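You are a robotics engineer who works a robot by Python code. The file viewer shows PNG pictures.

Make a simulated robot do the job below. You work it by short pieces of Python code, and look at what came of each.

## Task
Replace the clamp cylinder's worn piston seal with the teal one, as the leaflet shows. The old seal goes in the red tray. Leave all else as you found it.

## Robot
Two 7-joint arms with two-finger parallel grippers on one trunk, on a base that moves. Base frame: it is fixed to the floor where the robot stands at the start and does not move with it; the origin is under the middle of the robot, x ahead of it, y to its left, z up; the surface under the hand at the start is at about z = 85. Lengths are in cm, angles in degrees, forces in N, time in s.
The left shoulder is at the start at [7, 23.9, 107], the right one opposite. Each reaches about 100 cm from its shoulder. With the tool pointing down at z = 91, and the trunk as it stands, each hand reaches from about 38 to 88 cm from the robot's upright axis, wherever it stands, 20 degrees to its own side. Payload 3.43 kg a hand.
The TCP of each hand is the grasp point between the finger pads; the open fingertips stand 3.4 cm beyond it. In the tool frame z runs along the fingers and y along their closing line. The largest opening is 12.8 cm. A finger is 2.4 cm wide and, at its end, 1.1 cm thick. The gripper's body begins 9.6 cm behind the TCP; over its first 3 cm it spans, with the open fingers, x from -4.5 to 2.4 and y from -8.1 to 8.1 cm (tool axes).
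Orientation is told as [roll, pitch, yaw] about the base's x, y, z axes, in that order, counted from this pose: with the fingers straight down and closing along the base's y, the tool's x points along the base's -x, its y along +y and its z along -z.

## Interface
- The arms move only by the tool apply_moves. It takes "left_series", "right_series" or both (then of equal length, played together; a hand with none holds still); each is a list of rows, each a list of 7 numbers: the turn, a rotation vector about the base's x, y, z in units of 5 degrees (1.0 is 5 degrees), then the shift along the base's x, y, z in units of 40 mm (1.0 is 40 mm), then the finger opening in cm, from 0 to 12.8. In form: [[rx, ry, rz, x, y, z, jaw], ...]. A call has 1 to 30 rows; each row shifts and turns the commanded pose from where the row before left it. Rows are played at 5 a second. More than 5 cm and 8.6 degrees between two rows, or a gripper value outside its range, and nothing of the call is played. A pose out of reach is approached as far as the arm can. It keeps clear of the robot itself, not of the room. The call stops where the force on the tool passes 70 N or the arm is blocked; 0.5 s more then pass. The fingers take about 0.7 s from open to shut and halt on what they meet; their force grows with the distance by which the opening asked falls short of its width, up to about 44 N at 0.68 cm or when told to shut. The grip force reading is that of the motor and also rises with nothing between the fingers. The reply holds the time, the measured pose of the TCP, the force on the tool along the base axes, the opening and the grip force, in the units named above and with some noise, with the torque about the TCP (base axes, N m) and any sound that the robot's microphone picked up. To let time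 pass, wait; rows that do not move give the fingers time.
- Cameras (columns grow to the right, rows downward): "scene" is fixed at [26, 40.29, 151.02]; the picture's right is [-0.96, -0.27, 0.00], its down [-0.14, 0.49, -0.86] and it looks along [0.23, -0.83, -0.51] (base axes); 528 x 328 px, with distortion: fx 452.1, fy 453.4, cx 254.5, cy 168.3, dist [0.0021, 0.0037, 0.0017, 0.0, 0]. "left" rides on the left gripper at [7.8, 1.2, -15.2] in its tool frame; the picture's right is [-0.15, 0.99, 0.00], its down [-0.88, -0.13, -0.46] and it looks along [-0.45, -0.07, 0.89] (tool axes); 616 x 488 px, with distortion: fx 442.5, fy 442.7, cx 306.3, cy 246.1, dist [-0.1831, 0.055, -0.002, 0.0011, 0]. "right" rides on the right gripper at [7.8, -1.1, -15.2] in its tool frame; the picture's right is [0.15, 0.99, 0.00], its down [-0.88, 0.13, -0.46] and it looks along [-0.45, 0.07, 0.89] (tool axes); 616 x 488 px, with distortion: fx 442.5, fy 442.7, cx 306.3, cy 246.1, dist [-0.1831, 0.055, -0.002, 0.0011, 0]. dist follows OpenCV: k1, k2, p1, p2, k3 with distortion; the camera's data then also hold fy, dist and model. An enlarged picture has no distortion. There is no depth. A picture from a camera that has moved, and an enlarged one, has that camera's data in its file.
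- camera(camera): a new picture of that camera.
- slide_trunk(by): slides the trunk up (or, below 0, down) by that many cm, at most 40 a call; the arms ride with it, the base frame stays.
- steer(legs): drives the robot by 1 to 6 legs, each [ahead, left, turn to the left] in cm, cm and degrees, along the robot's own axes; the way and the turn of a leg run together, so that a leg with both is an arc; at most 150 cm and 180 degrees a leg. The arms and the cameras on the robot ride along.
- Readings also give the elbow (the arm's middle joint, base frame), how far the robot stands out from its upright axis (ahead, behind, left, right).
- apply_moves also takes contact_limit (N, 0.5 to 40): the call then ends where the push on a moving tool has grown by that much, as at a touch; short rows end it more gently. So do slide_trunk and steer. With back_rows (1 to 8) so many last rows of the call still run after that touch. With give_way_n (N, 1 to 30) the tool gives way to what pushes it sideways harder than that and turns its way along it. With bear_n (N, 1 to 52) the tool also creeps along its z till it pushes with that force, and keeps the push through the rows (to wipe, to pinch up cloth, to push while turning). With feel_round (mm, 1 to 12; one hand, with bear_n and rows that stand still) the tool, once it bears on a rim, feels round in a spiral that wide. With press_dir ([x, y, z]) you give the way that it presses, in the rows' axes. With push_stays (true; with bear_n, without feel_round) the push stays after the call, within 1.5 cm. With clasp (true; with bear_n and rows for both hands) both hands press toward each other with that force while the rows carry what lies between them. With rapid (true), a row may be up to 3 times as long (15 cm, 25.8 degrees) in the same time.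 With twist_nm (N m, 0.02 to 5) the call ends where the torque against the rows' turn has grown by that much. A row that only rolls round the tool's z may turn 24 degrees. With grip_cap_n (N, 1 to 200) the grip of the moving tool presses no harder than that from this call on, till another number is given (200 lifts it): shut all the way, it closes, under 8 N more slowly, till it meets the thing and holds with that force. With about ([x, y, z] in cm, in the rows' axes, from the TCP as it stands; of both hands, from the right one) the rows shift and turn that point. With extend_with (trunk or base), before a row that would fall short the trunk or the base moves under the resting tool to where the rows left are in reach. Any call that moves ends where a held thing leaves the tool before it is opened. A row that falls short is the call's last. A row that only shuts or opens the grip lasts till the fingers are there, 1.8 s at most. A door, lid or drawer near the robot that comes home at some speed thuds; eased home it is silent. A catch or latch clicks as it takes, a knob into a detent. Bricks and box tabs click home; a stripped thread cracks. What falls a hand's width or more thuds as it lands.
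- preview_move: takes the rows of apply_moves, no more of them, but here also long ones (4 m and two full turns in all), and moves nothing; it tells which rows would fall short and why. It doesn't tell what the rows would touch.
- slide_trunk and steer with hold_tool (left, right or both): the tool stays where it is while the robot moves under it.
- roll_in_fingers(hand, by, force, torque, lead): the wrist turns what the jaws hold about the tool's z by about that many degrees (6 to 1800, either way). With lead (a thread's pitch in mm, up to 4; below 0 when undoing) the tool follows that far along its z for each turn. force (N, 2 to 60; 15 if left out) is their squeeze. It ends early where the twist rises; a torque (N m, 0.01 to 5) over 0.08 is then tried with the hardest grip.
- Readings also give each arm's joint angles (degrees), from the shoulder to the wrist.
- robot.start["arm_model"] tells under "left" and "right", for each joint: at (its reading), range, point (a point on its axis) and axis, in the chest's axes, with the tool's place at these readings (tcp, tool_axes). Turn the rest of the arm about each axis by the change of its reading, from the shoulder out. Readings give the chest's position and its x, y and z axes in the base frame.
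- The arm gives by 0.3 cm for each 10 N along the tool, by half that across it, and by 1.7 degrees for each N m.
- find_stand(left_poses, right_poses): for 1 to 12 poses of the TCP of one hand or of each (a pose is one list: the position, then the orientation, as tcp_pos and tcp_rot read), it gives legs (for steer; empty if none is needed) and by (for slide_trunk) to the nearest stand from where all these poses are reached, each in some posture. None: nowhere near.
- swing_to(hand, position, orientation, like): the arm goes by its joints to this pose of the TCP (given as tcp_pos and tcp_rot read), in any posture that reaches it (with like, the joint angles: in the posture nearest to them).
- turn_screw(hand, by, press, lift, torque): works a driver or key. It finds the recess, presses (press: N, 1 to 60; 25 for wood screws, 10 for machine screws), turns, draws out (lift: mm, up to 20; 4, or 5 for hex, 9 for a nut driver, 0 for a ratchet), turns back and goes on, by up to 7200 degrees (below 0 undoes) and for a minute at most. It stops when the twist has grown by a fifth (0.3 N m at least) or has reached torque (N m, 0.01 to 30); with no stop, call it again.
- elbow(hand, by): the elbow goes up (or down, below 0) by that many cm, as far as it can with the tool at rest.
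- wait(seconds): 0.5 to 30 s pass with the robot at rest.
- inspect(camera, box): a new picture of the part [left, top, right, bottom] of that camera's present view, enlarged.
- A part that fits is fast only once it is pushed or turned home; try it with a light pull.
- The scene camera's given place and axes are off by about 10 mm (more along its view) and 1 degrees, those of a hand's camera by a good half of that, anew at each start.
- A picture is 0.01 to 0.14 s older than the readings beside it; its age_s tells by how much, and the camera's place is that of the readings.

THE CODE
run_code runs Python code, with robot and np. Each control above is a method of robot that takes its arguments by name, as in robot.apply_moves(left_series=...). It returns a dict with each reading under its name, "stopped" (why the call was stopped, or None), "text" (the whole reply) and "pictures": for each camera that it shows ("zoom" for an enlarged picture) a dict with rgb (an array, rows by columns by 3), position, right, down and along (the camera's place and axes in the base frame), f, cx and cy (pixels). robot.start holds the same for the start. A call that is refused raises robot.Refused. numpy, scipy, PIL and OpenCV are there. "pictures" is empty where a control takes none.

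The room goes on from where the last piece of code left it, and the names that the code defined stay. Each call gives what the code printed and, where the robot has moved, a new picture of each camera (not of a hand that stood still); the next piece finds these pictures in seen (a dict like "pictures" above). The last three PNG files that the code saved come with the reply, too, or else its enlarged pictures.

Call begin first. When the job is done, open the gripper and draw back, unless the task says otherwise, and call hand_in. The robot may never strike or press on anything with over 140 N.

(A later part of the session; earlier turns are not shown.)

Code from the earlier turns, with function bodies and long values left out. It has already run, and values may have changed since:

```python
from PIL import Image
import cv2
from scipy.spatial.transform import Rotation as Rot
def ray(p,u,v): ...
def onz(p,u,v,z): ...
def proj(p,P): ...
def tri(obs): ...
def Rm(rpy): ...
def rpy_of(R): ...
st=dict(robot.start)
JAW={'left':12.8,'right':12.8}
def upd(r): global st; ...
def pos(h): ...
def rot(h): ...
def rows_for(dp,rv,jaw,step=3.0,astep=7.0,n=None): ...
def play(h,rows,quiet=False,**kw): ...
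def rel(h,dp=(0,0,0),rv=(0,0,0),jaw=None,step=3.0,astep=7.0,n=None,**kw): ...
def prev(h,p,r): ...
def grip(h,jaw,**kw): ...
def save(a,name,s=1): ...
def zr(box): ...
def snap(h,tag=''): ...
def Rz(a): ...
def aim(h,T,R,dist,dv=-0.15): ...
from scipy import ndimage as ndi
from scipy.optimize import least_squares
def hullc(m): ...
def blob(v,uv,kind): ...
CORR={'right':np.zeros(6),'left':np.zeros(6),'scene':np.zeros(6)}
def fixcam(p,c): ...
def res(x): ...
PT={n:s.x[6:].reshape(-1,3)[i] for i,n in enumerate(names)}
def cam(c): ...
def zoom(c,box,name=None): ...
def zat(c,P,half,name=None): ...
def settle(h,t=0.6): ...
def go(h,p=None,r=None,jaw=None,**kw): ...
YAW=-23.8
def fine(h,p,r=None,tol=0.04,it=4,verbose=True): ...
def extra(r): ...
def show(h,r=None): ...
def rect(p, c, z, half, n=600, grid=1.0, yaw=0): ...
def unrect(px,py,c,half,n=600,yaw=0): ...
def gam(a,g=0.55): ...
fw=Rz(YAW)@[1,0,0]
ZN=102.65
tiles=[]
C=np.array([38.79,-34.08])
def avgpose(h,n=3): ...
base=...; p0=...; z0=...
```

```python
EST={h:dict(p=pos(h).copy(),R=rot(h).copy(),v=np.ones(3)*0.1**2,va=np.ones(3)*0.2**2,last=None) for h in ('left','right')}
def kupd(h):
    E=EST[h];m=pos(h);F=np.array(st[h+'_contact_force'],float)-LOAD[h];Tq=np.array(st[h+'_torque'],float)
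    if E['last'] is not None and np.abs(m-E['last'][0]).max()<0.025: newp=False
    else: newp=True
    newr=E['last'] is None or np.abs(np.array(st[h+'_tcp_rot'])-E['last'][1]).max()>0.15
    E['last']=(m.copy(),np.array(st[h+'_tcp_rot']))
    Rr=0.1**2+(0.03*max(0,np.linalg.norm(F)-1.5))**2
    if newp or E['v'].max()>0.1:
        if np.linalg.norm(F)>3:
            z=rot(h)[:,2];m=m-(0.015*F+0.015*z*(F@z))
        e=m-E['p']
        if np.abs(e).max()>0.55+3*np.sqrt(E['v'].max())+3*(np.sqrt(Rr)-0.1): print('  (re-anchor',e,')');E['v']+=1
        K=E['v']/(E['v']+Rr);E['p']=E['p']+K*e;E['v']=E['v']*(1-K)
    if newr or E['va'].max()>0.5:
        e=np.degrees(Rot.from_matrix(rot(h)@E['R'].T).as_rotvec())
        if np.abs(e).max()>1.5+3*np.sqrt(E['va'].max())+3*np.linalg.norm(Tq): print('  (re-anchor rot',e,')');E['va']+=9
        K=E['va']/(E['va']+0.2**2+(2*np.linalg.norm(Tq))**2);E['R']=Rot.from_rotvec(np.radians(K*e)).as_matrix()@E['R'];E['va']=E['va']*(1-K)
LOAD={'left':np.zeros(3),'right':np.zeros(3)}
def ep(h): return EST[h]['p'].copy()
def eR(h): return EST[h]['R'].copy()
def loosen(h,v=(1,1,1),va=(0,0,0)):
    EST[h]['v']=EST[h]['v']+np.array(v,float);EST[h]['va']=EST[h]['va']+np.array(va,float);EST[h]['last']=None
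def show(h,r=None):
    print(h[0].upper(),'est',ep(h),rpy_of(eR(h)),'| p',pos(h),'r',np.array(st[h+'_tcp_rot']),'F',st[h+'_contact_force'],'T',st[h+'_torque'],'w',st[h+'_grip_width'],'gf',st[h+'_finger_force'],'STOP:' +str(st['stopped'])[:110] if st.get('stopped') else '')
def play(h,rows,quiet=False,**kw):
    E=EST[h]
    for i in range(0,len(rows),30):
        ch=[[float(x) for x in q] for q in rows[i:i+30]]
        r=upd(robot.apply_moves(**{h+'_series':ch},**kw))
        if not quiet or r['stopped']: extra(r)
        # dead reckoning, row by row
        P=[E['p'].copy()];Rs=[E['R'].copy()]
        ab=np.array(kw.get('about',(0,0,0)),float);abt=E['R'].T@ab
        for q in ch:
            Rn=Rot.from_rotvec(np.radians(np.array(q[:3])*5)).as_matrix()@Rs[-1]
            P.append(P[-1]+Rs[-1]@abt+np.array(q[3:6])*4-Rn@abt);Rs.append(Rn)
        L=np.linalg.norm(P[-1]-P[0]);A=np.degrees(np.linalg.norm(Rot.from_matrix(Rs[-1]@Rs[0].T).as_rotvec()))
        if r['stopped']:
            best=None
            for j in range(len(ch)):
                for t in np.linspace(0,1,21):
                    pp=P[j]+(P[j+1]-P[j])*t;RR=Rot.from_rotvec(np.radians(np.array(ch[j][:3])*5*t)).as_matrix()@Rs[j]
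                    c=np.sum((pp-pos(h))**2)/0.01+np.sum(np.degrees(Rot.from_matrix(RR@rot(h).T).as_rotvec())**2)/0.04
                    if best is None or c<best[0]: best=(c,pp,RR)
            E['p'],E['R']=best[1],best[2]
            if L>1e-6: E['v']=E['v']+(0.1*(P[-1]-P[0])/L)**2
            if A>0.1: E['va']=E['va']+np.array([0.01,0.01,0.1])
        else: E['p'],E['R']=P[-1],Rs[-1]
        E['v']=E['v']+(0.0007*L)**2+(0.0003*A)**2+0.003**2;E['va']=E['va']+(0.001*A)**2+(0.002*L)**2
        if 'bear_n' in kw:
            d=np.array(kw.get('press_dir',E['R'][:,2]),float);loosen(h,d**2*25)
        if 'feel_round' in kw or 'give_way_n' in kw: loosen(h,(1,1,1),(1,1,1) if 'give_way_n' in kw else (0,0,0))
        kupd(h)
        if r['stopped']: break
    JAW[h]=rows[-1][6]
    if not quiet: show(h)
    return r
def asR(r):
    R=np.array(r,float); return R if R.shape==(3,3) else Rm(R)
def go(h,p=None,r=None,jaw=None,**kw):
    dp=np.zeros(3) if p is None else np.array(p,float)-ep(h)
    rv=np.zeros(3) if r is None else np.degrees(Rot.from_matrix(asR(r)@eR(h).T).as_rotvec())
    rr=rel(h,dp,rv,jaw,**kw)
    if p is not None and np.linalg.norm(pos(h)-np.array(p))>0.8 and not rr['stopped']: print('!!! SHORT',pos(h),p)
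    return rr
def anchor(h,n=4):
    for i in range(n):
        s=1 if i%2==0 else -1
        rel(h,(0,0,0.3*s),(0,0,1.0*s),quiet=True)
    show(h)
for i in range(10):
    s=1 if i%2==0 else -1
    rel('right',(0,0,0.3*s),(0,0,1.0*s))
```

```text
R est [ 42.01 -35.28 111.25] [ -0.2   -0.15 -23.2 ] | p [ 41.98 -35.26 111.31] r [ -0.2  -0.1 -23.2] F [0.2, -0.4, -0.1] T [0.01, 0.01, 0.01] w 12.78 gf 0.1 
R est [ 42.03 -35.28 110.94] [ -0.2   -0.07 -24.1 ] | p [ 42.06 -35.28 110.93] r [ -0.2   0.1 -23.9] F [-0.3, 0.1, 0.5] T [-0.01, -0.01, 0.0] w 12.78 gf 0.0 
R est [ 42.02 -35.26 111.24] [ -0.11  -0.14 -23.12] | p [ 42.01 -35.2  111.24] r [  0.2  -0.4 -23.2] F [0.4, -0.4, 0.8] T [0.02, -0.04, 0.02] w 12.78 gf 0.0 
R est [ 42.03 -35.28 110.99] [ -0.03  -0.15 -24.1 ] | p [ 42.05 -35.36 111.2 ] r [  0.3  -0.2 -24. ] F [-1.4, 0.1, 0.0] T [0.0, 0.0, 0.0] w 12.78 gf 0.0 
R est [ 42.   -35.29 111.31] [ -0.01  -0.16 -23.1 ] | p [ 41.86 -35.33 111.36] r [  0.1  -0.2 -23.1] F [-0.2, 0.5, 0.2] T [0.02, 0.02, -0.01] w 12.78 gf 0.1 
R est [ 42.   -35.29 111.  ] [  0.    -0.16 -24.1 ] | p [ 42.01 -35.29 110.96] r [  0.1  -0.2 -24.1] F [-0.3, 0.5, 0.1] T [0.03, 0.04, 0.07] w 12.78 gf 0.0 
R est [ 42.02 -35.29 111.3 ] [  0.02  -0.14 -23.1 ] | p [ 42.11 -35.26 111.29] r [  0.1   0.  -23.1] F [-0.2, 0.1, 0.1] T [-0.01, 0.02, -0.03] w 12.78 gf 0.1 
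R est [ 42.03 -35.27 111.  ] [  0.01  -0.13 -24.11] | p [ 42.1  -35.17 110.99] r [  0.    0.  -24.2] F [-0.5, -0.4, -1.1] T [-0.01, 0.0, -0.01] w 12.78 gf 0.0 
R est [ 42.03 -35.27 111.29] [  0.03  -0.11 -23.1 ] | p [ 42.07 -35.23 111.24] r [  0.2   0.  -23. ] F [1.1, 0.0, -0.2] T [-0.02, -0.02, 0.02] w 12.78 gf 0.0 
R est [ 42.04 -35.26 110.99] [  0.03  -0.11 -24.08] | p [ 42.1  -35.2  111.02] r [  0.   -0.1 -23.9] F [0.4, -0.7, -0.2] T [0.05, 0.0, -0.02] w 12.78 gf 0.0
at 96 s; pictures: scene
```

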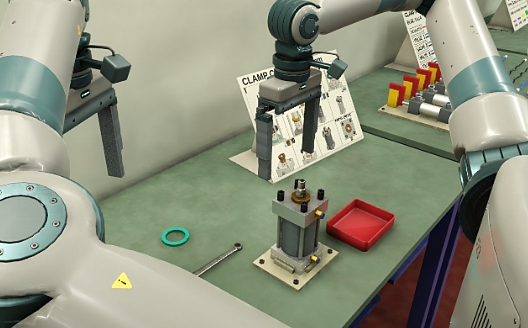

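```python
MOUNT={}
for h in ('left','right'):
    p=robot.start['pictures'][h];R=Rm(robot.start[h+'_tcp_rot']);t=np.array(robot.start[h+'_tcp_pos'])
    M=R.T@np.stack([p['right'],p['down'],p['along']],1);U,_,Vt=np.linalg.svd(M)
    MOUNT[h]=(R.T@(p['position']-t),U@Vt);print(MOUNT[h][0])
def posed(p,h,P=None,R=None):
    q=dict(p);P=ep(h) if P is None else P;R=eR(h) if R is None else R
    q['position']=P+R@MOUNT[h][0];q['right'],q['down'],q['along']=(R@MOUNT[h][1]).T;q['tcp']=P;q['R']=R
    return q
def rawcam(c):
    p=robot.camera(camera=c)['pictures'][c]
    return p if c=='scene' else posed(p,c)
def cam(c): return fixcam(rawcam(c),CORR[c])
def zoom(c,box,name=None):
    p=robot.inspect(camera=c,box=[float(x) for x in box])['pictures']['zoom']
    p=fixcam(p if c=='scene' else posed(p,c),CORR[c])
    if name: Image.fromarray(p['rgb']).save(name)
    return p
CAL2=[]
T=np.array([41.5,-33.5,97])
for yaw,pit,rol,d,dv in [(-24,0,0,32,-.15),(-24,25,0,34,-.1),(-24,10,-15,45,-.3),(-70,10,0,33,-.2),(-110,5,0,42,-.3),(-110,20,0,33,-.1),(-24,15,15,36,-.3),(20,0,-15,34,-.1),(60,0,0,33,-.3),(60,10,0,48,-.1),(110,10,0,33,-.15),(155,10,0,38,-.2),(110,-10,0,38,-.1),(40,20,10,36,-.3)]:
    R=Rz(yaw)@Rm([rol,pit,0]); p=aim('right',T,R,d,dv)
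    if p[2]<112: p=p-R[:,2]*(112-p[2])/(-R[2,2])
    go('right',p,R,quiet=True); anchor('right',4)
    upd(robot.wait(seconds=0.5))
    CAL2.append(rawcam('right'))
go('right',[44,-36,116],[0,0,YAW])
```

```text
[  7.72   1.06 -15.2 ]
[  7.68  -1.16 -15.31]
R est [ 39.27 -33.07 112.1 ] [  0.01   0.03 -23.98] | p [ 39.31 -33.17 112.07] r [  0.1   0.3 -23.9] F [-0.4, -0.3, -0.5] T [0.01, -0.04, 0.0] w 12.78 gf 0.1 
R est [ 43.84 -35.46 113.76] [ -0.    25.04 -23.99] | p [ 43.76 -35.31 113.64] r [  0.2  25.3 -24. ] F [0.4, 0.0, 0.0] T [0.02, 0.01, -0.02] w 12.78 gf 0.0 
R est [ 48.76 -28.74 124.79] [-15.    10.   -24.01] | p [ 48.59 -28.76 124.88] r [-14.8   9.8 -24. ] F [-0.3, -0.2, 0.6] T [-0.02, 0.01, 0.0] w 12.78 gf 0.1 
R est [ 41.81 -35.31 113.51] [ -0.06   9.99 -69.98] | p [ 41.69 -35.26 113.54] r [ -0.3   9.9 -70. ] F [-0.8, 0.6, -0.7] T [0.0, 0.03, 0.05] w 12.78 gf 0.1 
R est [ 40.47 -35.87 122.98] [  -0.03    5.01 -110.01] | p [ 40.46 -35.72 122.89] r [  -0.2    5.1 -110. ] F [-1.1, 0.2, 0.4] T [-0.01, -0.02, -0.01] w 12.78 gf 0.2 
R est [ 40.29 -34.63 113.  ] [  -0.01   19.92 -109.98] | p [ 40.27 -34.52 113.15] r [  -0.1   19.9 -109.9] F [-0.5, 0.0, 0.3] T [0.04, 0.03, -0.02] w 12.78 gf 0.1 
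R est [ 45.21 -40.85 115.5 ] [ 15.06  15.05 -24.04] | p [ 45.22 -40.83 115.54] r [ 15.1  15.3 -24. ] F [0.3, -0.1, 0.0] T [0.02, -0.02, 0.0] w 12.78 gf 0.1 
R est [ 36.08 -31.75 113.1 ] [-14.9   -0.03  20.07] | p [ 35.98 -31.55 113.07] r [-14.6   0.   20.2] F [-0.1, -0.3, -0.2] T [0.01, -0.02, 0.03] w 12.78 gf 0.2 
R est [ 42.36 -31.76 114.29] [ 0.04 -0.02 59.95] | p [ 42.4  -31.67 114.3 ] r [-0.1  0.2 59.9] F [-0.1, 0.4, -1.2] T [0.02, 0.04, -0.03] w 12.78 gf 0.0 
R est [ 40.8  -37.98 127.7 ] [ 0.02 10.02 59.99] | p [ 40.82 -38.   127.75] r [ 0.1 10.2 60.3] F [0.4, -0.2, -0.8] T [-0.01, -0.04, -0.01] w 12.78 gf 0.1 
R est [ 41.9  -33.05 113.32] [  0.02   9.98 109.97] | p [ 41.81 -33.09 113.38] r [ -0.1   9.8 110.2] F [-0.2, -0.1, 0.3] T [0.02, 0.01, 0.02] w 12.78 gf 0.0 
R est [ 40.51 -32.45 118.44] [ -0.05   9.92 154.97] | p [ 40.45 -32.34 118.42] r [  0.1  10.  155. ] F [0.2, -0.6, 0.0] T [0.0, -0.04, 0.01] w 12.78 gf 0.0 
R est [ 45.7  -41.88 115.78] [ -0.03 -10.04 109.94] | p [ 45.83 -41.94 115.62] r [ -0.3 -10.2 110.1] F [0.2, -0.5, -0.8] T [-0.01, -0.01, -0.01] w 12.78 gf 0.0 
R est [ 49.99 -30.96 115.24] [10.08 20.11 40.05] | p [ 50.07 -31.   115.23] r [10.3 20.1 40.3] F [-0.3, 0.2, 0.0] T [-0.01, 0.0, -0.03] w 12.78 gf 0.1 
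R est [ 44.01 -36.   116.  ] [ -0.03   0.02 -23.8 ] | p [ 44.12 -36.02 116.01] r [ -0.2   0.1 -23.8] F [1.3, 0.1, 0.8] T [0.02, 0.03, 0.0] w 12.78 gf 0.0
at 172 s; pictures: scene, right
```

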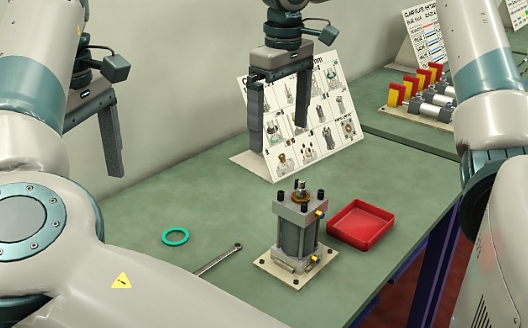

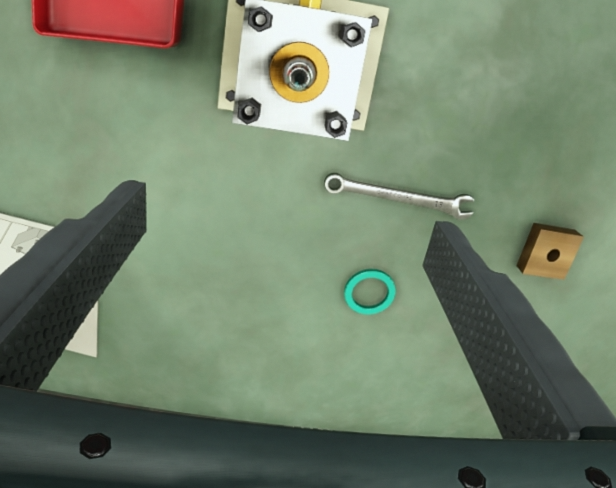

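```python
def hexv(c,z0,z1,R=0.735,a0=-23.6):
    a=np.radians(a0+60*np.arange(6));return np.array([[c[0]+R*np.cos(t),c[1]+R*np.sin(t),z] for z in (z0,z1) for t in a])
def edgefit(p,V,rng=5,sign=1,chan=None):
    g=p['rgb'].astype(np.float32).mean(2) if chan is None else chan
    uv=proj(p,V).astype(np.float32);H,W=g.shape
    if uv.min()<4 or uv[:,0].max()>W-4 or uv[:,1].max()>H-4: return None
    hull=cv2.convexHull(uv)[:,0];c=hull.mean(0)
    Ps=[];Ns=[]
    for a,b in zip(hull,np.roll(hull,-1,0)):
        L=np.linalg.norm(b-a)
        if L<1: continue
        n=np.array([(b-a)[1],-(b-a)[0]])/L
        if n@((a+b)/2-c)<0:n=-n
        for t in (np.arange(int(L))+.5)/int(L): Ps.append(a+(b-a)*t);Ns.append(n)
    Ps=np.array(Ps);Ns=np.array(Ns)
    def score(d):
        o=ndi.map_coordinates(g,(Ps+d+Ns*.8)[:,::-1].T,order=1);i=ndi.map_coordinates(g,(Ps+d-Ns*.8)[:,::-1].T,order=1)
        return np.mean(np.clip(sign*(o-i),0,70))
    best=max(((score(np.array([a,b])),a,b) for a in np.arange(-rng,rng+.1,.5) for b in np.arange(-rng,rng+.1,.5)))
    d=np.array(best[1:])
    ts=np.arange(-2,2.01,.1)
    for it in range(2):
        Q=Ps[:,None]+d+Ns[:,None]*ts[None,:,None]
        pr=ndi.map_coordinates(g,[Q[...,1],Q[...,0]],order=3)
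        gr=np.clip(sign*np.gradient(pr,axis=1),0,None)**2
        wt=np.sqrt(gr.sum(1));off=(gr*ts).sum(1)/(gr.sum(1)+1e-9)
        ok=wt>0.3*np.percentile(wt,80)
        A=np.c_[Ns,np.ones(len(Ns))][ok]
        s=least_squares(lambda x:A@x-off[ok],np.zeros(3),loss='soft_l1',f_scale=0.2)
        d=d+s.x[:2]
    return d,best[0],ok.mean(),s.x[2]
def collect(views,h,PT,rng=5):
    OBS=[]
    for i,v in enumerate(views):
        p=fixcam(v,CORR[h])
        for k,P in PT.items():
            if k[0]=='n': V=hexv(P,P[2]-1,P[2]+1)
            elif k in('bA','bB','bC','bD'): 
                uv=proj(p,P)[0];b=blob(v,uv,'b')
                dist=np.linalg.norm(p['position']-P);ex=(442/dist)**2
                if b and b[0]<rng and 0.72<b[2]/ex<1.35: OBS.append((i,k,b[1],1,b[2]/ex))
                continue
            elif k=='teal':
                uv=proj(p,P)[0];b=blob(v,uv,'t')
                if b and b[0]<rng: OBS.append((i,k,b[1],1,b[2]/(442/np.linalg.norm(p['position']-P))**2))
                continue
            else: continue
            e=edgefit(p,V,rng)
            if e and e[1]>45: OBS.append((i,k,proj(p,P)[0]+e[0],1,e[3]))
    return OBS
def bundle(views,h,OBS,PT,fixed=False):
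    names=sorted(set(o[1] for o in OBS))
    X0=np.concatenate([PT[n] for n in names]);nv=len(views)
    idx=[[j for j,o in enumerate(OBS) if o[0]==i] for i in range(nv)]
    def res(x):
        c=x[:6];X=x[6:6+len(X0)].reshape(-1,3);D=x[6+len(X0):].reshape(nv,6);out=[]
        for i,v in enumerate(views):
            if not idx[i]: continue
            q=fixcam(posed(v,h,v['tcp']+D[i,:3],Rot.from_rotvec(np.radians(D[i,3:])).as_matrix()@v['R']),c)
            out.append(((proj(q,[X[names.index(OBS[j][1])] for j in idx[i]])-[OBS[j][2] for j in idx[i]])/0.25).ravel())
        return np.concatenate(out+[(D/[.025,.025,.025,.05,.05,.05]).ravel(),c/0.7,(X.ravel()-X0)/(0.01 if fixed else 3)])
    s=least_squares(res,np.r_[CORR[h],X0,np.zeros(6*nv)],loss='soft_l1')
    print('rms px',np.std(s.fun[:2*len(OBS)])*.25,'pose dev',s.x[6+len(X0):].reshape(nv,6).std(0),'corr',s.x[:6],'sd',np.sqrt(np.diag(np.linalg.inv(s.jac.T@s.jac)))[:9])
    CORR[h]=s.x[:6]
    return {n:s.x[6:6+len(X0)].reshape(-1,3)[i] for i,n in enumerate(names)}
for it in range(2):
    OBS=collect(CAL2,'right',PT,5 if it==0 else 2);print(len(OBS))
    PT.update(bundle(CAL2,'right',OBS,PT))
print([(o[0],o[1],round(o[4],2)) for o in OBS])
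for n in PT: print(n,PT[n])
```

```text
98
rms px 0.31996452851421997 pose dev [0.06 0.05 0.03 0.08 0.07 0.06] corr [ 0.57 -0.68  0.45  0.07  0.61  0.26] sd [0.02 0.04 0.13 0.04 0.05 0.12 0.04 0.04 0.1 ]
96
rms px 0.1562709587766239 pose dev [0.06 0.05 0.03 0.08 0.07 0.06] corr [ 0.57 -0.67  0.44  0.09  0.62  0.2 ] sd [0.02 0.03 0.13 0.04 0.05 0.12 0.04 0.04 0.1 ]
[(0, 'bA', np.float64(1.07)), (0, 'bB', np.float64(0.93)), (0, 'nA', np.float64(-0.41)), (0, 'nB', np.float64(-0.2)), (0, 'nC', np.float64(-0.23)), (0, 'nD', np.float64(-0.4)), (0, 'teal', np.float64(26.66)), (1, 'bC', np.float64(0.87)), (1, 'bD', np.float64(1.03)), (1, 'nA', np.float64(-0.23)), (1, 'nB', np.float64(-0.19)), (1, 'nC', np.float64(0.06)), (1, 'nD', np.float64(0.01)), (2, 'bB', np.float64(0.9)), (2, 'bC', np.float64(0.82)), (2, 'nA', np.float64(-0.28)), (2, 'nB', np.float64(-0.19)), (2, 'nC', np.float64(-0.18)), (2, 'nD', np.float64(-0.35)), (2, 'teal', np.float64(30.56)), (3, 'bB', np.float64(0.96)), (3, 'bC', np.float64(0.91)), (3, 'nA', np.float64(-0.25)), (3, 'nB', np.float64(-0.04)), (3, 'nC', np.float64(-0.16)), (3, 'nD', np.float64(-0.31)), (4, 'bB', np.float64(0.94)), (4, 'bC', np.float64(0.9)), (4, 'nA', np.float64(-0.38)), (4, 'nB', np.float64(-0.15)), (4, 'nC', np.float64(-0.01)), (4, 'nD', np.float64(-0.33)), (4, 'teal', np.float64(37.88)), (5, 'bB', np.float64(0.92)), (5, 'bC', np.float64(0.86)), (5, 'nA', np.float64(-0.38)), (5, 'nB', np.float64(-0.24)), (5, 'nC', np.float64(-0.1)), (5, 'nD', np.float64(-0.3)), (5, 'teal', np.float64(34.08)), (6, 'bA', np.float64(1.18)), (6, 'bC', np.float64(0.92)), (6, 'bD', np.float64(0.97)), (6, 'nA', np.float64(-0.32)), (6, 'nB', np.float64(-0.28)), (6, 'nC', np.float64(-0.24)), (6, 'nD', np.float64(-0.09)), (6, 'teal', np.float64(28.2)), (7, 'bA',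 np.float64(1.05)), (7, 'bB', np.float64(0.85)), (7, 'bD', np.float64(0.92)), (7, 'nA', np.float64(-0.24)), (7, 'nB', np.float64(-0.33)), (7, 'nC', np.float64(-0.34)), (7, 'nD', np.float64(-0.31)), (7, 'teal', np.float64(25.83)), (8, 'bA', np.float64(1.2)), (8, 'nA', np.float64(-0.3)), (8, 'nB', np.float64(-0.21)), (8, 'nC', np.float64(-0.27)), (8, 'nD', np.float64(-0.01)), (9, 'bA', np.float64(0.89)), (9, 'bD', np.float64(0.73)), (9, 'nA', np.float64(-0.28)), (9, 'nB', np.float64(-0.35)), (9, 'nC', np.float64(-0.32)), (9, 'nD', np.float64(-0.22)), (10, 'bA', np.float64(0.96)), (10, 'bC', np.float64(0.85)), (10, 'bD', np.float64(0.91)), (10, 'nA', np.float64(-0.4)), (10, 'nB', np.float64(-0.34)), (10, 'nC', np.float64(-0.27)), (10, 'nD', np.float64(-0.29)), (10, 'teal', np.float64(40.2)), (11, 'bB', np.float64(0.85)), (11, 'bC', np.float64(0.86)), (11, 'bD', np.float64(0.89)), (11, 'nA', np.float64(-0.35)), (11, 'nB', np.float64(-0.37)), (11, 'nC', np.float64(-0.2)), (11, 'nD', np.float64(-0.28)), (12, 'bA', np.float64(1.06)), (12, 'bC', np.float64(0.91)), (12, 'bD', np.float64(1.03)), (12, 'nA', np.float64(-0.1)), (12, 'nC', np.float64(-0.43)), (12, 'nD', np.float64(-0.48)), (12, 'teal', np.float64(38.64)), (13, 'bB', np.float64(0.9)), (13, 'bC', np.float64(0.94)), (13, 'bD', np.float64(1.07)), (13, 'nA', np.float64(-0.4)), (13, 'nB', np.float64(-0.31)), (13, 'nC', np.float64(-0.24)), (13, 'nD', np.float64(-0.4))]
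bA [ 32.24 -37.93  86.05]
bB [ 37.32 -26.68  86.01]
bC [ 45.49 -30.39  86.04]
bD [ 40.39 -41.64  86.09]
blk [ 66.71 -10.35  86.95]
nA [ 35.1  -35.54 101.73]
nB [ 37.42 -30.41 101.73]
nC [ 42.55 -32.74 101.76]
nD [ 40.23 -37.86 101.76]
teal [ 66.81 -33.16  85.5 ]
wr [ 52.18 -33.76  85.5 ]
at 172 s; pictures: none, as the robot has not moved
```

```python
C=np.mean([PT[k][:2] for k in ('nA','nB','nC','nD')],0);YAW=-24.3
fw=Rz(YAW)@[1,0,0];lf=Rz(YAW)@[0,1,0]
NUT={k:C+2.825*(a*fw+b*lf)[:2] for k,(a,b) in dict(A=(-1,-1),B=(-1,1),C=(1,1),D=(1,-1)).items()};print(C,NUT)
go('right',[*NUT['B'],110],[0,0,YAW],jaw=2.4); anchor('right',4)
go('right',[*NUT['B'],105.0],[0,0,YAW],step=0.5,contact_limit=5)
zat('right',[*NUT['B'],102],80,'a.png')
grip('right',0,grip_cap_n=15); settle('right')
zat('right',[*NUT['B'],102],80,'b.png');zat('scene',[*C,102],44,'c.png')
```

```text
[ 38.82 -34.14] {'A': array([ 35.09, -35.55]), 'B': array([ 37.41, -30.4 ]), 'C': array([ 42.56, -32.73]), 'D': array([ 40.24, -37.88])}
R est [ 37.43 -30.4  110.02] [ -0.03  -0.02 -24.27] | p [ 37.56 -30.37 110.18] r [ -0.2  -0.1 -24.1] F [-0.2, 0.0, -0.4] T [-0.01, -0.01, 0.0] w 2.34 gf 0.0 
R est [ 37.46 -30.4  110.06] [ -0.04   0.08 -24.24] | p [ 37.5  -30.36 110.01] r [  0.    0.4 -24.1] F [-0.3, 0.3, 0.3] T [0.0, -0.02, 0.0] w 2.34 gf 0.1 
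R est [ 37.41 -30.4  104.99] [  0.    -0.01 -24.3 ] | p [ 37.33 -30.31 104.86] r [  0.   -0.1 -24.3] F [-0.8, 1.0, 2.5] T [-0.03, 0.02, -0.02] w 2.34 gf 0.5 
R est [ 37.4  -30.39 104.98] [  0.    -0.01 -24.3 ] | p [ 37.36 -30.27 104.84] r [  0.1   0.  -24.3] F [0.9, 1.2, 0.1] T [0.02, -0.01, 0.02] w 1.26 gf 13.5 
R est [ 37.4  -30.39 104.98] [  0.    -0.01 -24.3 ] | p [ 37.36 -30.28 104.84] r [  0.1   0.  -24.3] F [1.2, 0.6, 0.8] T [0.01, -0.01, 0.01] w 1.25 gf 13.6
at 180 s; pictures: scene, right, a.png, b.png, c.png
```

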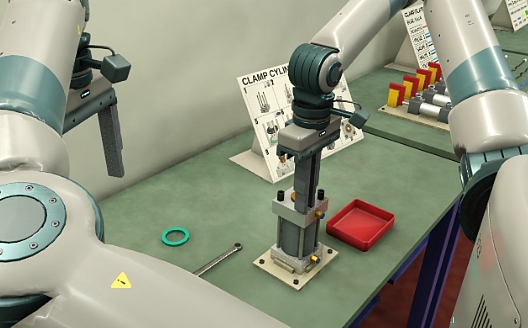

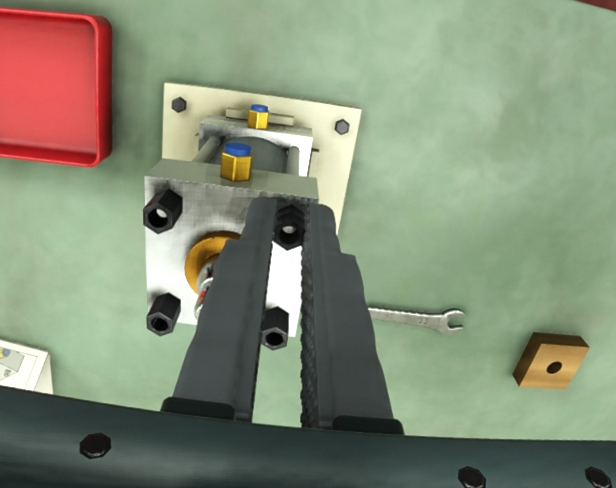

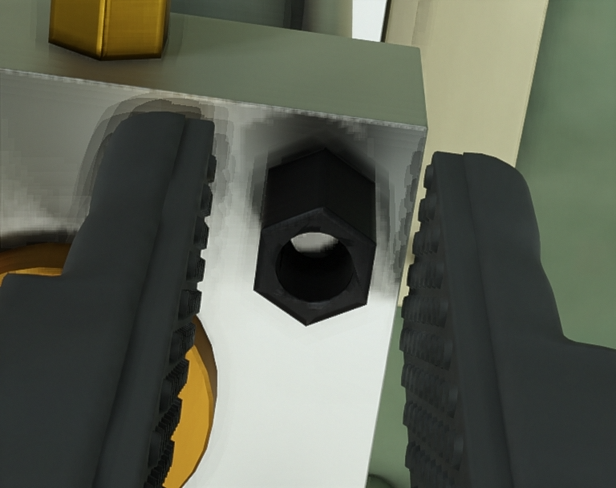

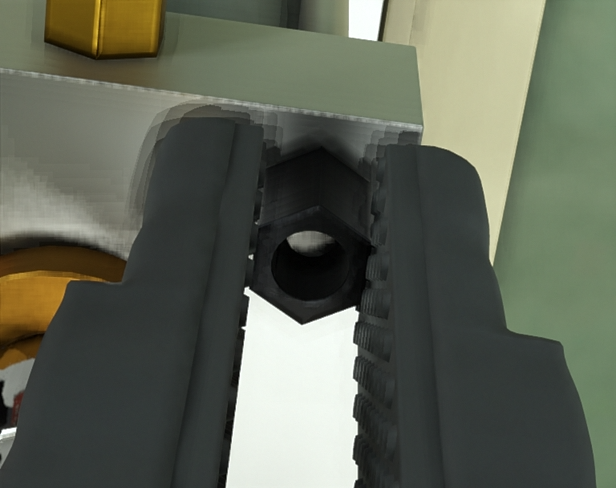

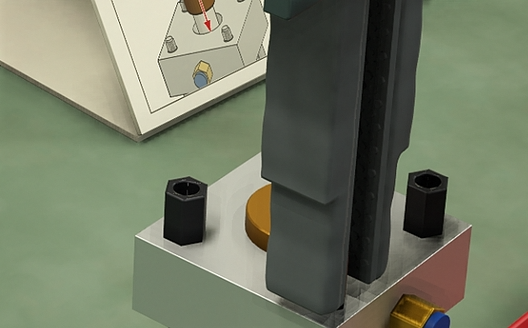

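```python
grip('right',0,grip_cap_n=200)
for i in range(10):
    rel('right',rv=(0,0,1.0))
    if abs(st['right_torque'][2])>0.7: break
z=zat('right',[*NUT['B'],102],80,'a.png')
save(gam(rect(z,NUT['B'],ZN,1.5,n=500,grid=0.5)),'b.png')
```

```text
R est [ 37.4  -30.39 104.98] [  0.    -0.01 -24.3 ] | p [ 37.36 -30.28 104.84] r [  0.1   0.  -24.3] F [0.2, 1.3, 1.0] T [-0.04, 0.0, -0.03] w 1.18 gf 42.0 
R est [ 37.4  -30.39 104.98] [ -0.    -0.01 -23.31] | p [ 37.36 -30.28 104.84] r [  0.   -0.1 -23.6] F [0.3, 2.1, -0.2] T [-0.01, -0.04, -0.11] w 1.18 gf 41.9 
R est [ 37.4  -30.39 104.98] [ -0.    -0.01 -22.33] | p [ 37.36 -30.28 104.84] r [  0.    0.  -22.7] F [0.7, 2.4, 0.5] T [-0.02, -0.05, -0.11] w 1.18 gf 41.0 
R est [ 37.4  -30.39 104.98] [ -0.    -0.01 -21.34] | p [ 37.36 -30.28 104.84] r [ -0.1   0.1 -21.8] F [-1.6, 0.9, -0.1] T [-0.04, -0.03, -0.1] w 1.18 gf 41.2 
R est [ 37.4  -30.39 104.98] [ -0.    -0.   -20.36] | p [ 37.36 -30.28 104.84] r [  0.    0.2 -20.8] F [-0.3, 1.6, 0.8] T [-0.12, 0.0, -0.08] w 1.18 gf 41.3 
R est [ 37.4  -30.39 104.98] [ -0.     0.   -19.37] | p [ 37.37 -30.28 104.84] r [  0.    0.1 -19.9] F [-2.5, 2.4, 0.8] T [-0.09, 0.03, -0.1] w 1.18 gf 41.2 
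R est [ 37.4  -30.39 104.98] [ -0.     0.01 -18.39] | p [ 37.37 -30.28 104.84] r [  0.    0.2 -18.9] F [-0.9, 2.0, 0.1] T [-0.06, -0.02, -0.13] w 1.18 gf 41.8 
R est [ 37.4  -30.39 104.98] [ -0.     0.01 -17.4 ] | p [ 37.37 -30.3  104.85] r [  0.1   0.2 -17.8] F [-1.1, 5.0, -0.2] T [-0.01, -0.05, -0.11] w 1.18 gf 41.2 
R est [ 37.4  -30.39 104.98] [ -0.     0.02 -16.42] | p [ 37.37 -30.3  104.85] r [  0.    0.2 -17. ] F [-1.9, 2.0, -1.5] T [-0.03, -0.01, -0.14] w 1.18 gf 41.8 
R est [ 37.4  -30.39 104.98] [  0.     0.02 -15.42] | p [ 37.36 -30.32 104.85] r [  0.1   0.2 -15.8] F [-1.8, 4.0, -1.4] T [-0.05, 0.11, -0.13] w 1.18 gf 41.6 
R est [ 37.4  -30.39 104.98] [  0.     0.02 -14.43] | p [ 37.37 -30.32 104.85] r [  0.1   0.3 -15.2] F [-2.6, 3.8, -2.1] T [0.18, 0.03, -0.1] w 1.18 gf 41.4
at 187 s; pictures: scene, right, a.png, b.png
```

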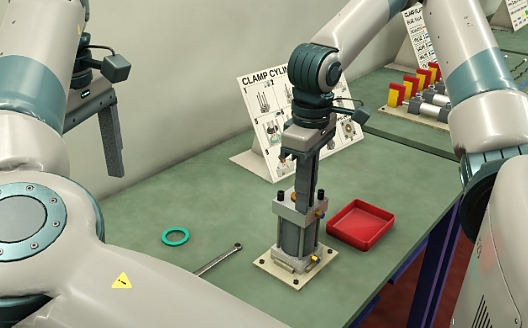

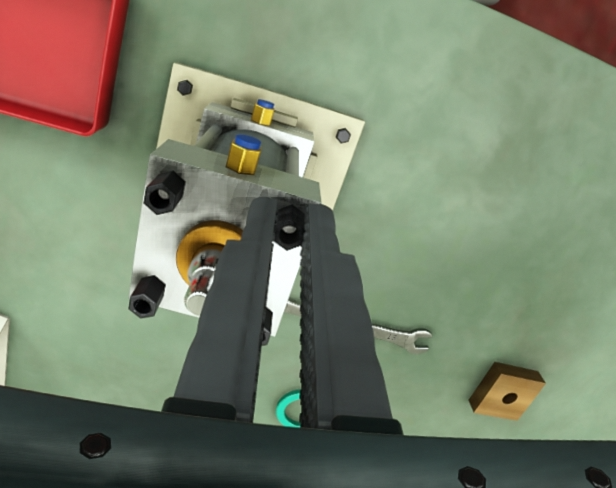

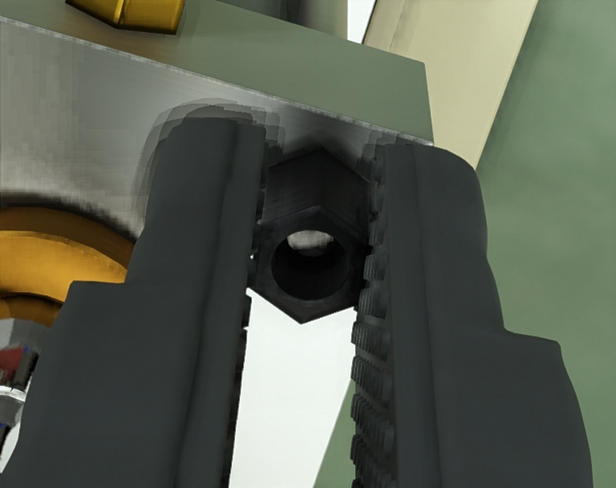

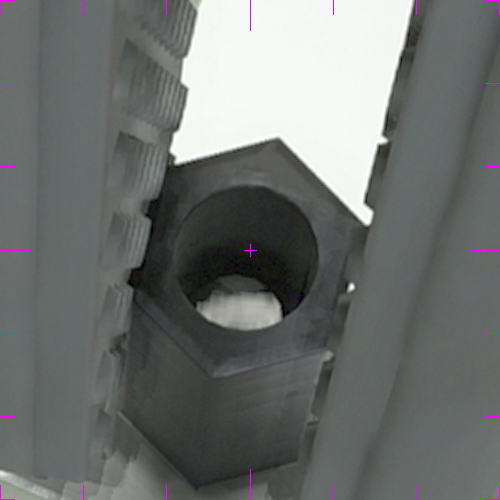

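```python
for i in range(8):
    rel('right',(0,0,0.125*21.25/360),rv=(0,0,21.25))
print(st['right_joint angles'])
z=zat('right',[*NUT['B'],102],80,'a.png');zat('scene',[*C,102],44,'c.png')
```

```text
R est [ 37.4  -30.39 104.99] [0.01 0.03 6.8 ] | p [ 37.35 -30.32 104.85] r [0.2 0.1 6.5] F [1.1, 2.8, -3.1] T [-0.01, 0.03, -0.07] w 1.18 gf 41.3 
R est [ 37.4  -30.39 105.  ] [ 0.02  0.04 28.04] | p [ 37.35 -30.33 104.86] r [ 0.2  0.2 27.8] F [1.1, 2.8, -3.0] T [-0.04, -0.04, -0.04] w 1.18 gf 41.4 
R est [ 37.4  -30.39 105.  ] [ 0.05  0.04 49.27] | p [ 37.33 -30.34 104.86] r [ 0.3  0.  49.1] F [0.5, 1.6, 0.5] T [0.01, 0.01, -0.01] w 1.18 gf 41.3 
R est [ 37.4  -30.39 105.01] [ 0.07  0.03 70.53] | p [ 37.34 -30.34 104.87] r [ 0.3 -0.1 70.6] F [1.3, -1.7, 0.7] T [-0.01, -0.02, -0.05] w 1.18 gf 41.1 
R est [ 37.4  -30.39 105.02] [ 0.06  0.02 91.76] | p [ 37.34 -30.35 104.87] r [ 0.  -0.1 91.6] F [0.7, 1.1, 0.1] T [0.0, -0.04, 0.01] w 1.18 gf 41.4 
R est [ 37.4  -30.39 105.03] [  0.06   0.01 113.01] | p [ 37.35 -30.34 104.88] r [  0.1  -0.1 112.9] F [0.8, 1.1, -0.3] T [0.15, 0.03, 0.04] w 1.18 gf 41.6 
R est [ 37.4  -30.39 105.03] [  0.04  -0.   134.27] | p [ 37.34 -30.35 104.89] r [ -0.2  -0.2 134.5] F [1.5, 2.7, -2.4] T [-0.03, 0.07, -0.01] w 1.18 gf 41.4 
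R est [ 37.4  -30.39 105.04] [  0.03  -0.02 155.5 ] | p [ 37.35 -30.34 104.9 ] r [ -0.1  -0.2 155.3] F [0.1, 1.7, 0.6] T [-0.04, -0.01, 0.0] w 1.18 gf 42.0 
[-37.3, 118.4, 52.2, 141.0, 112.6, -79.5, -86.0]
at 197 s; pictures: scene, right, a.png, c.png
```

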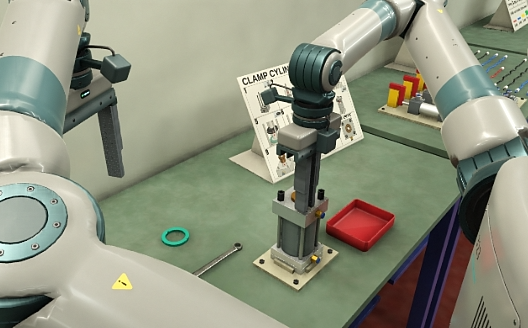

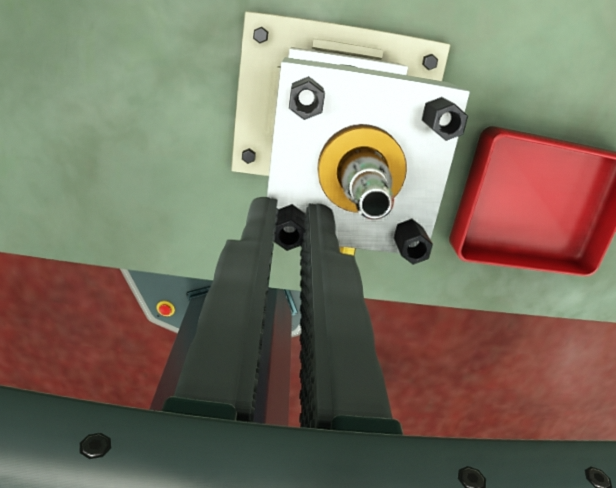

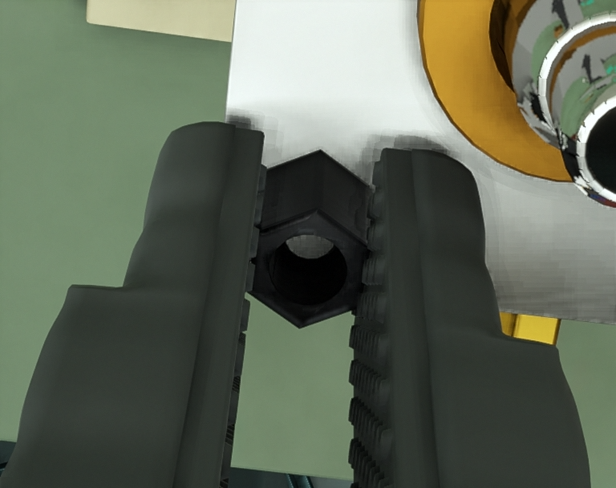

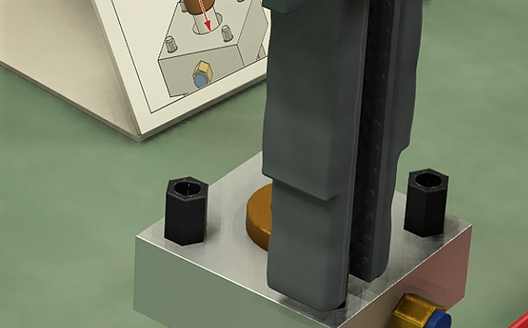

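```python
def Fm(h,t=0.5):
    upd(robot.wait(seconds=t));return np.array(st[h+'_contact_force']),np.array(st[h+'_torque'])
def turn(deg,lead=0.125,jaw=None,astep=20,**kw):
    return rel('right',(0,0,lead*deg/360),rv=(0,0,deg),astep=astep,jaw=jaw,quiet=True,**kw)
def pulltest(d=0.2):
    F0,_=Fm('right');rel('right',(0,0,d),quiet=True);F1,_=Fm('right')
    return F0,F1
def undo(nmax=20):
    n=0
    while n<nmax:
        F0,F1=pulltest()
        print(n,'z',round(ep('right')[2],2),'F',F0,F1,'w',st['right_grip_width'])
        if F1[2]>-2.0 and F1[2]-F0[2]>-2.0: print('free?');return True
        rel('right',(0,0,-0.2),quiet=True)
        grip('right',2.3,quiet=True);turn(-180,0);grip('right',0,quiet=True,grip_cap_n=200)
        r=turn(180);n+=1
        if r['stopped']: show('right');return False
    return False
undo(6);show('right')
z=zat('right',[*NUT['B'],102],80,'a.png');zat('scene',[*C,102],44,'c.png')
```

```text
0 z 105.24 F [0.2 2.4 0.8] [ 0.7  2.6 -3.6] w 1.18
1 z 105.25 F [-0.7  2.9 -5.1] [-0.2  1.4 -7.3] w 1.2
2 z 105.26 F [-2.  -2.5 -0.6] [ 0.3  1.2 -6.3] w 1.18
3 z 105.46 F [-0.3  4.   0.2] [-1.6  1.2 -5.5] w 1.21
4 z 105.61 F [-0.6  1.9  2.3] [ 0.1  1.7 -3.3] w 1.19
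5 z 105.61 F [0.8 1.6 0. ] [ 1.4 -1.4 -6.2] w 1.22
R est [ 37.36 -30.44 105.44] [  0.08  -0.08 155.46] | p [ 37.27 -30.44 105.39] r [  0.1  -0.1 155.5] F [-3.2, 1.4, 0.0] T [0.0, 0.01, -0.01] w 1.2 gf 43.8
at 246 s; pictures: scene, right, a.png, c.png
```

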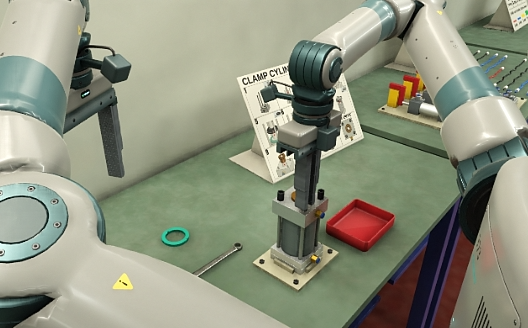

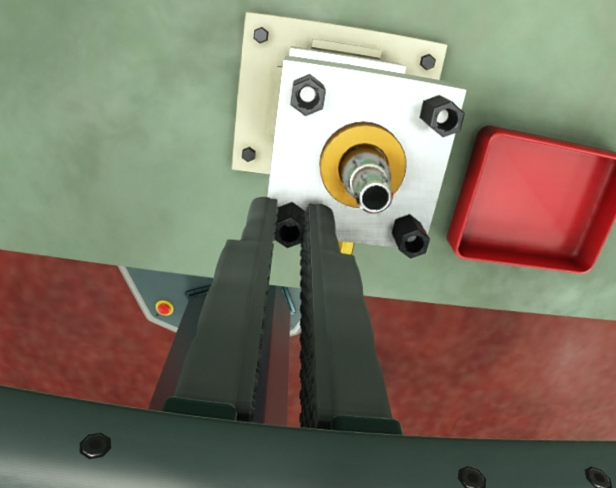

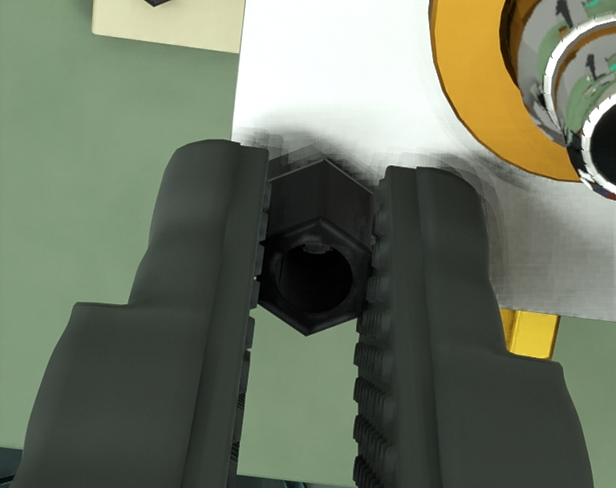

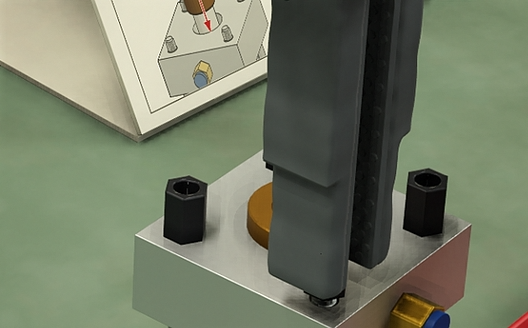

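```python
import inspect as _insp
_kupd=kupd
def turn(deg,lead=0.125,jaw=None,astep=20,**kw):
    E=EST['right'];v=E['v'].copy();va=E['va'].copy()
    E['v']=E['v']-(0.0003*abs(deg))**2+(0.00005*abs(deg))**2
    r=rel('right',(0,0,lead*deg/360),rv=(0,0,deg),astep=astep,jaw=jaw,quiet=True,**kw)
    E['v']=np.maximum(E['v'],0.01**2)
    return r
free=undo(10);show('right')
z=zat('right',[*NUT['B'],102.6],80,'a.png');zat('scene',[*C,102],44,'c.png')
```

```text
0 z 105.64 F [-2.7  1.   1.2] [-2.2  1.  -9.1] w 1.2
1 z 105.8 F [ 1.2 -0.3 -2.1] [ 2.8 -0.1 -5. ] w 1.18
2 z 105.89 F [0. 1. 0.] [ 0.3  0.7 -0.2] w 1.17
free?
R est [ 37.37 -30.43 105.89] [ -0.1   -0.22 155.34] | p [ 37.38 -30.54 105.87] r [ -0.2  -0.3 155.2] F [0.3, 0.7, -0.2] T [0.02, 0.0, -0.01] w 1.17 gf 43.9
at 263 s; pictures: scene, right, a.png, c.png
```

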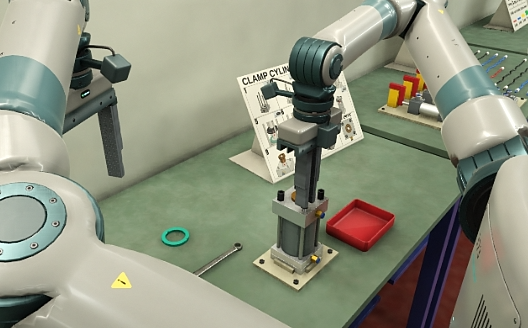

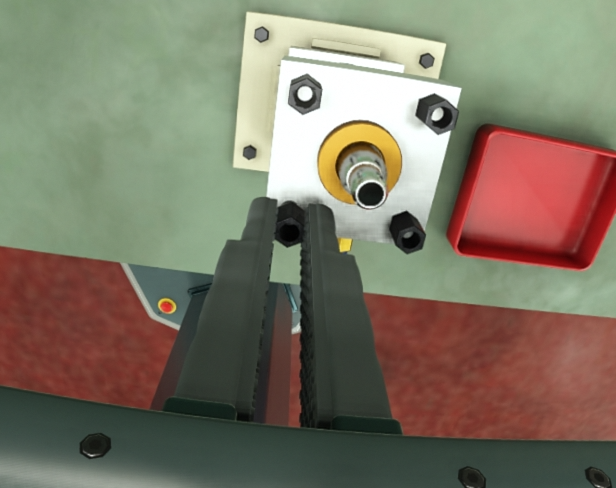

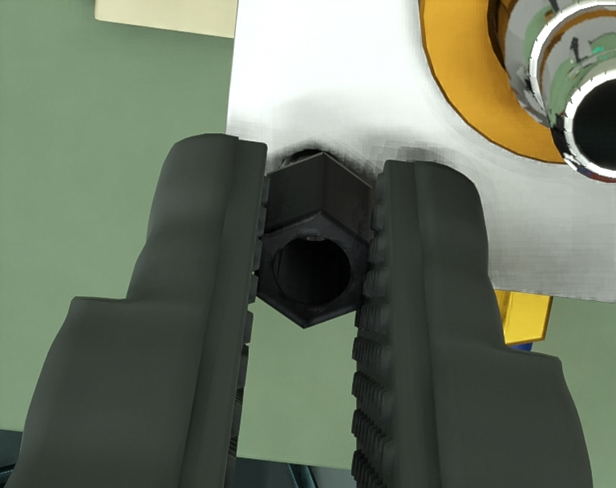

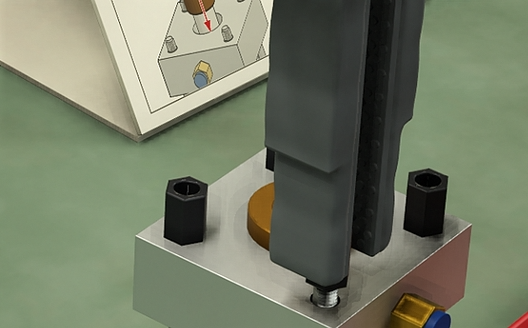

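```python
def TB(a,b,z=None):
    p=C+a*fw[:2]+b*lf[:2]
    return p if z is None else np.r_[p,z]
PARK={'B':TB(21,-11),'A':TB(17.5,-11),'C':TB(14,-11),'D':TB(10.5,-11)}
INFO={}
def parknut(k):
    rel('right',(0,0,1.5),step=0.3,contact_limit=5)
    rel('right',(0,0,4),quiet=True);turn(YAW-rpy_of(eR('right'))[2],0)
    go('right',[*PARK[k],111.5],[0,0,YAW],quiet=True)
    go('right',[*PARK[k],90.4],[0,0,YAW],quiet=True);anchor('right',2)
    go('right',[*PARK[k],90.2],[0,0,YAW],quiet=True)
    r=rel('right',(0,0,-1.5),step=0.1,contact_limit=2.5)
    assert r['stopped']
    INFO['nut'+k]=(ep('right'),eR('right'))
    grip('right',2.4)
    zat('right',[*PARK[k],86],80,'a.png')
    rel('right',(0,0,4),step=1,quiet=True);go('right',[*PARK[k],111.5],quiet=True)
parknut('B')
zat('scene',[*C,102],44,'c.png')
```

```text
R est [ 37.38 -30.42 107.39] [ -0.1   -0.22 155.34] | p [ 37.48 -30.35 107.44] r [ -0.2  -0.3 155.2] F [0.3, -0.2, 0.9] T [0.01, -0.02, 0.02] w 1.17 gf 43.7 
R est [ 53.45 -52.8   90.43] [  0.05   0.12 -24.35] | p [ 53.39 -52.84  90.44] r [  0.1   0.3 -24.4] F [-0.5, -0.4, -0.5] T [-0.01, -0.01, -0.01] w 1.17 gf 43.7 
R est [ 53.44 -52.8   89.33] [  0.    0.  -24.3] | p [ 53.64 -52.8   89.33] r [  0.1   0.3 -24.5] F [-0.3, 0.4, 1.7] T [-0.03, 0.01, -0.01] w 1.17 gf 44.3 STOP:stopped in row 11 (right hand): the force on the tool changed by as much as was asked; the commanded pose now 
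R est [ 53.45 -52.79  89.31] [ -0.06   0.   -24.32] | p [ 53.52 -52.66  89.28] r [ -0.3   0.  -24.4] F [-0.3, -0.3, 0.0] T [0.0, 0.01, -0.01] w 2.4 gf 0.1
at 282 s; pictures: scene, right, a.png, c.png
```

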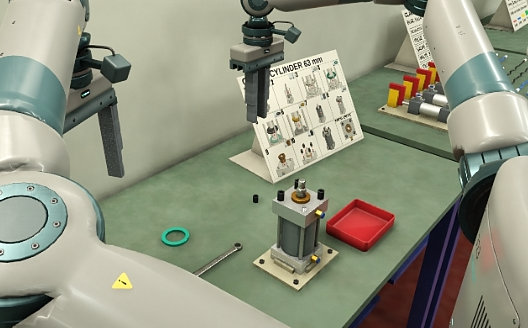

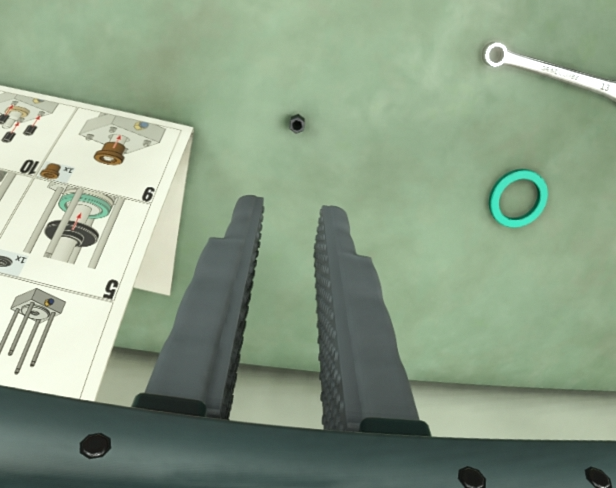

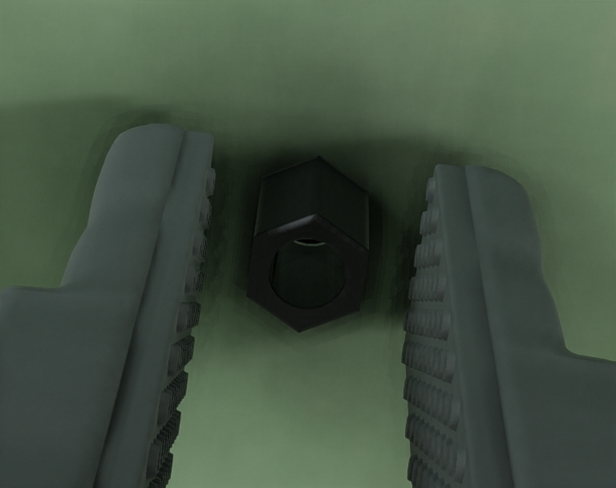

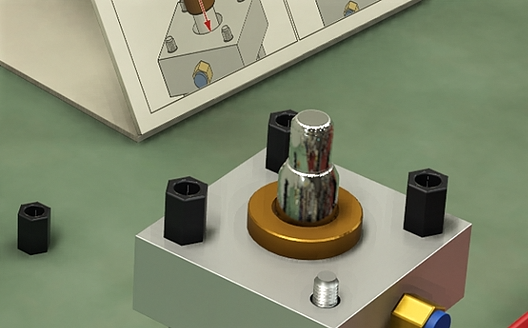

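```python
def takenut(k):
    go('right',[*NUT[k],110],[0,0,YAW],jaw=2.4,quiet=True); anchor('right',4)
    go('right',[*NUT[k],107],[0,0,YAW],quiet=True)
    r=go('right',[*NUT[k],105.0],[0,0,YAW],step=0.5,contact_limit=6);assert not r['stopped']
    grip('right',0,grip_cap_n=15,quiet=True);grip('right',0,grip_cap_n=200)
    tq=[]
    for d in (2,2,3,3,5,5,10,10,10,10):
        turn(d);tq.append(st['right_torque'][2])
        if abs(tq[-1])>0.6: print('tight',tq);return False
    print('torque',tq)
    turn(120)
    return undo(12)
ok=takenut('D');print(ok);show('right')
z=zat('right',[*NUT['D'],102.6],80,'b.png')
```

```text
R est [ 40.26 -37.95 109.99] [  0.04   0.09 -24.3 ] | p [ 40.28 -38.02 109.9 ] r [  0.1   0.4 -24.1] F [0.2, 0.3, -0.3] T [0.01, 0.0, 0.0] w 2.4 gf 0.0 
R est [ 40.23 -37.88 105.  ] [  0.    0.  -24.3] | p [ 40.16 -37.99 105.02] r [  0.    0.  -24.4] F [-0.6, 0.7, 0.6] T [0.02, 0.0, -0.03] w 2.4 gf 0.1 
R est [ 40.24 -37.89 105.  ] [  0.01   0.01 -24.31] | p [ 40.38 -38.01 104.93] r [  0.    0.  -24.3] F [0.0, 1.7, 0.3] T [-0.03, -0.01, 0.02] w 1.2 gf 42.6 
torque [-0.15, -0.12, -0.07, -0.1, -0.13, -0.04, -0.07, -0.04, -0.02, -0.03]
0 z 105.25 F [-2.8 -1.  -0.5] [-2.1  2.6 -4.9] w 1.2
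1 z 105.3 F [ 1.6 -2.5  0.8] [ 1.1 -2.1 -4.3] w 1.19
2 z 105.37 F [ 1.1 -2.3 -2.8] [ 0.4 -1.4 -8.7] w 1.19
3 z 105.43 F [ 0.3 -2.5 -0.3] [ 3.1  2.2 -3.1] w 1.18
4 z 105.51 F [ 0.4  2.  -1.2] [ 0.9 -0.9 -6.6] w 1.21
5 z 105.59 F [0.6 1.4 3.4] [ 0.3  2.7 -2.8] w 1.18
6 z 105.68 F [-2.3  1.4 -2.8] [-0.5  1.3 -6.1] w 1.2
7 z 105.8 F [-0.1 -2.4  0.7] [-1.8 -3.3 -4.5] w 1.19
8 z 105.89 F [ 0.2  0.  -0.3] [-0.5 -4.5  0.2] w 1.24
free?
True
R est [ 40.25 -37.87 105.89] [  0.11  -0.25 155.72] | p [ 40.25 -37.76 105.95] r [  0.4  -0.2 155.8] F [-0.5, -4.5, 0.2] T [-0.18, 0.04, 0.03] w 1.24 gf 43.8
at 367 s; pictures: scene, right, b.png
```

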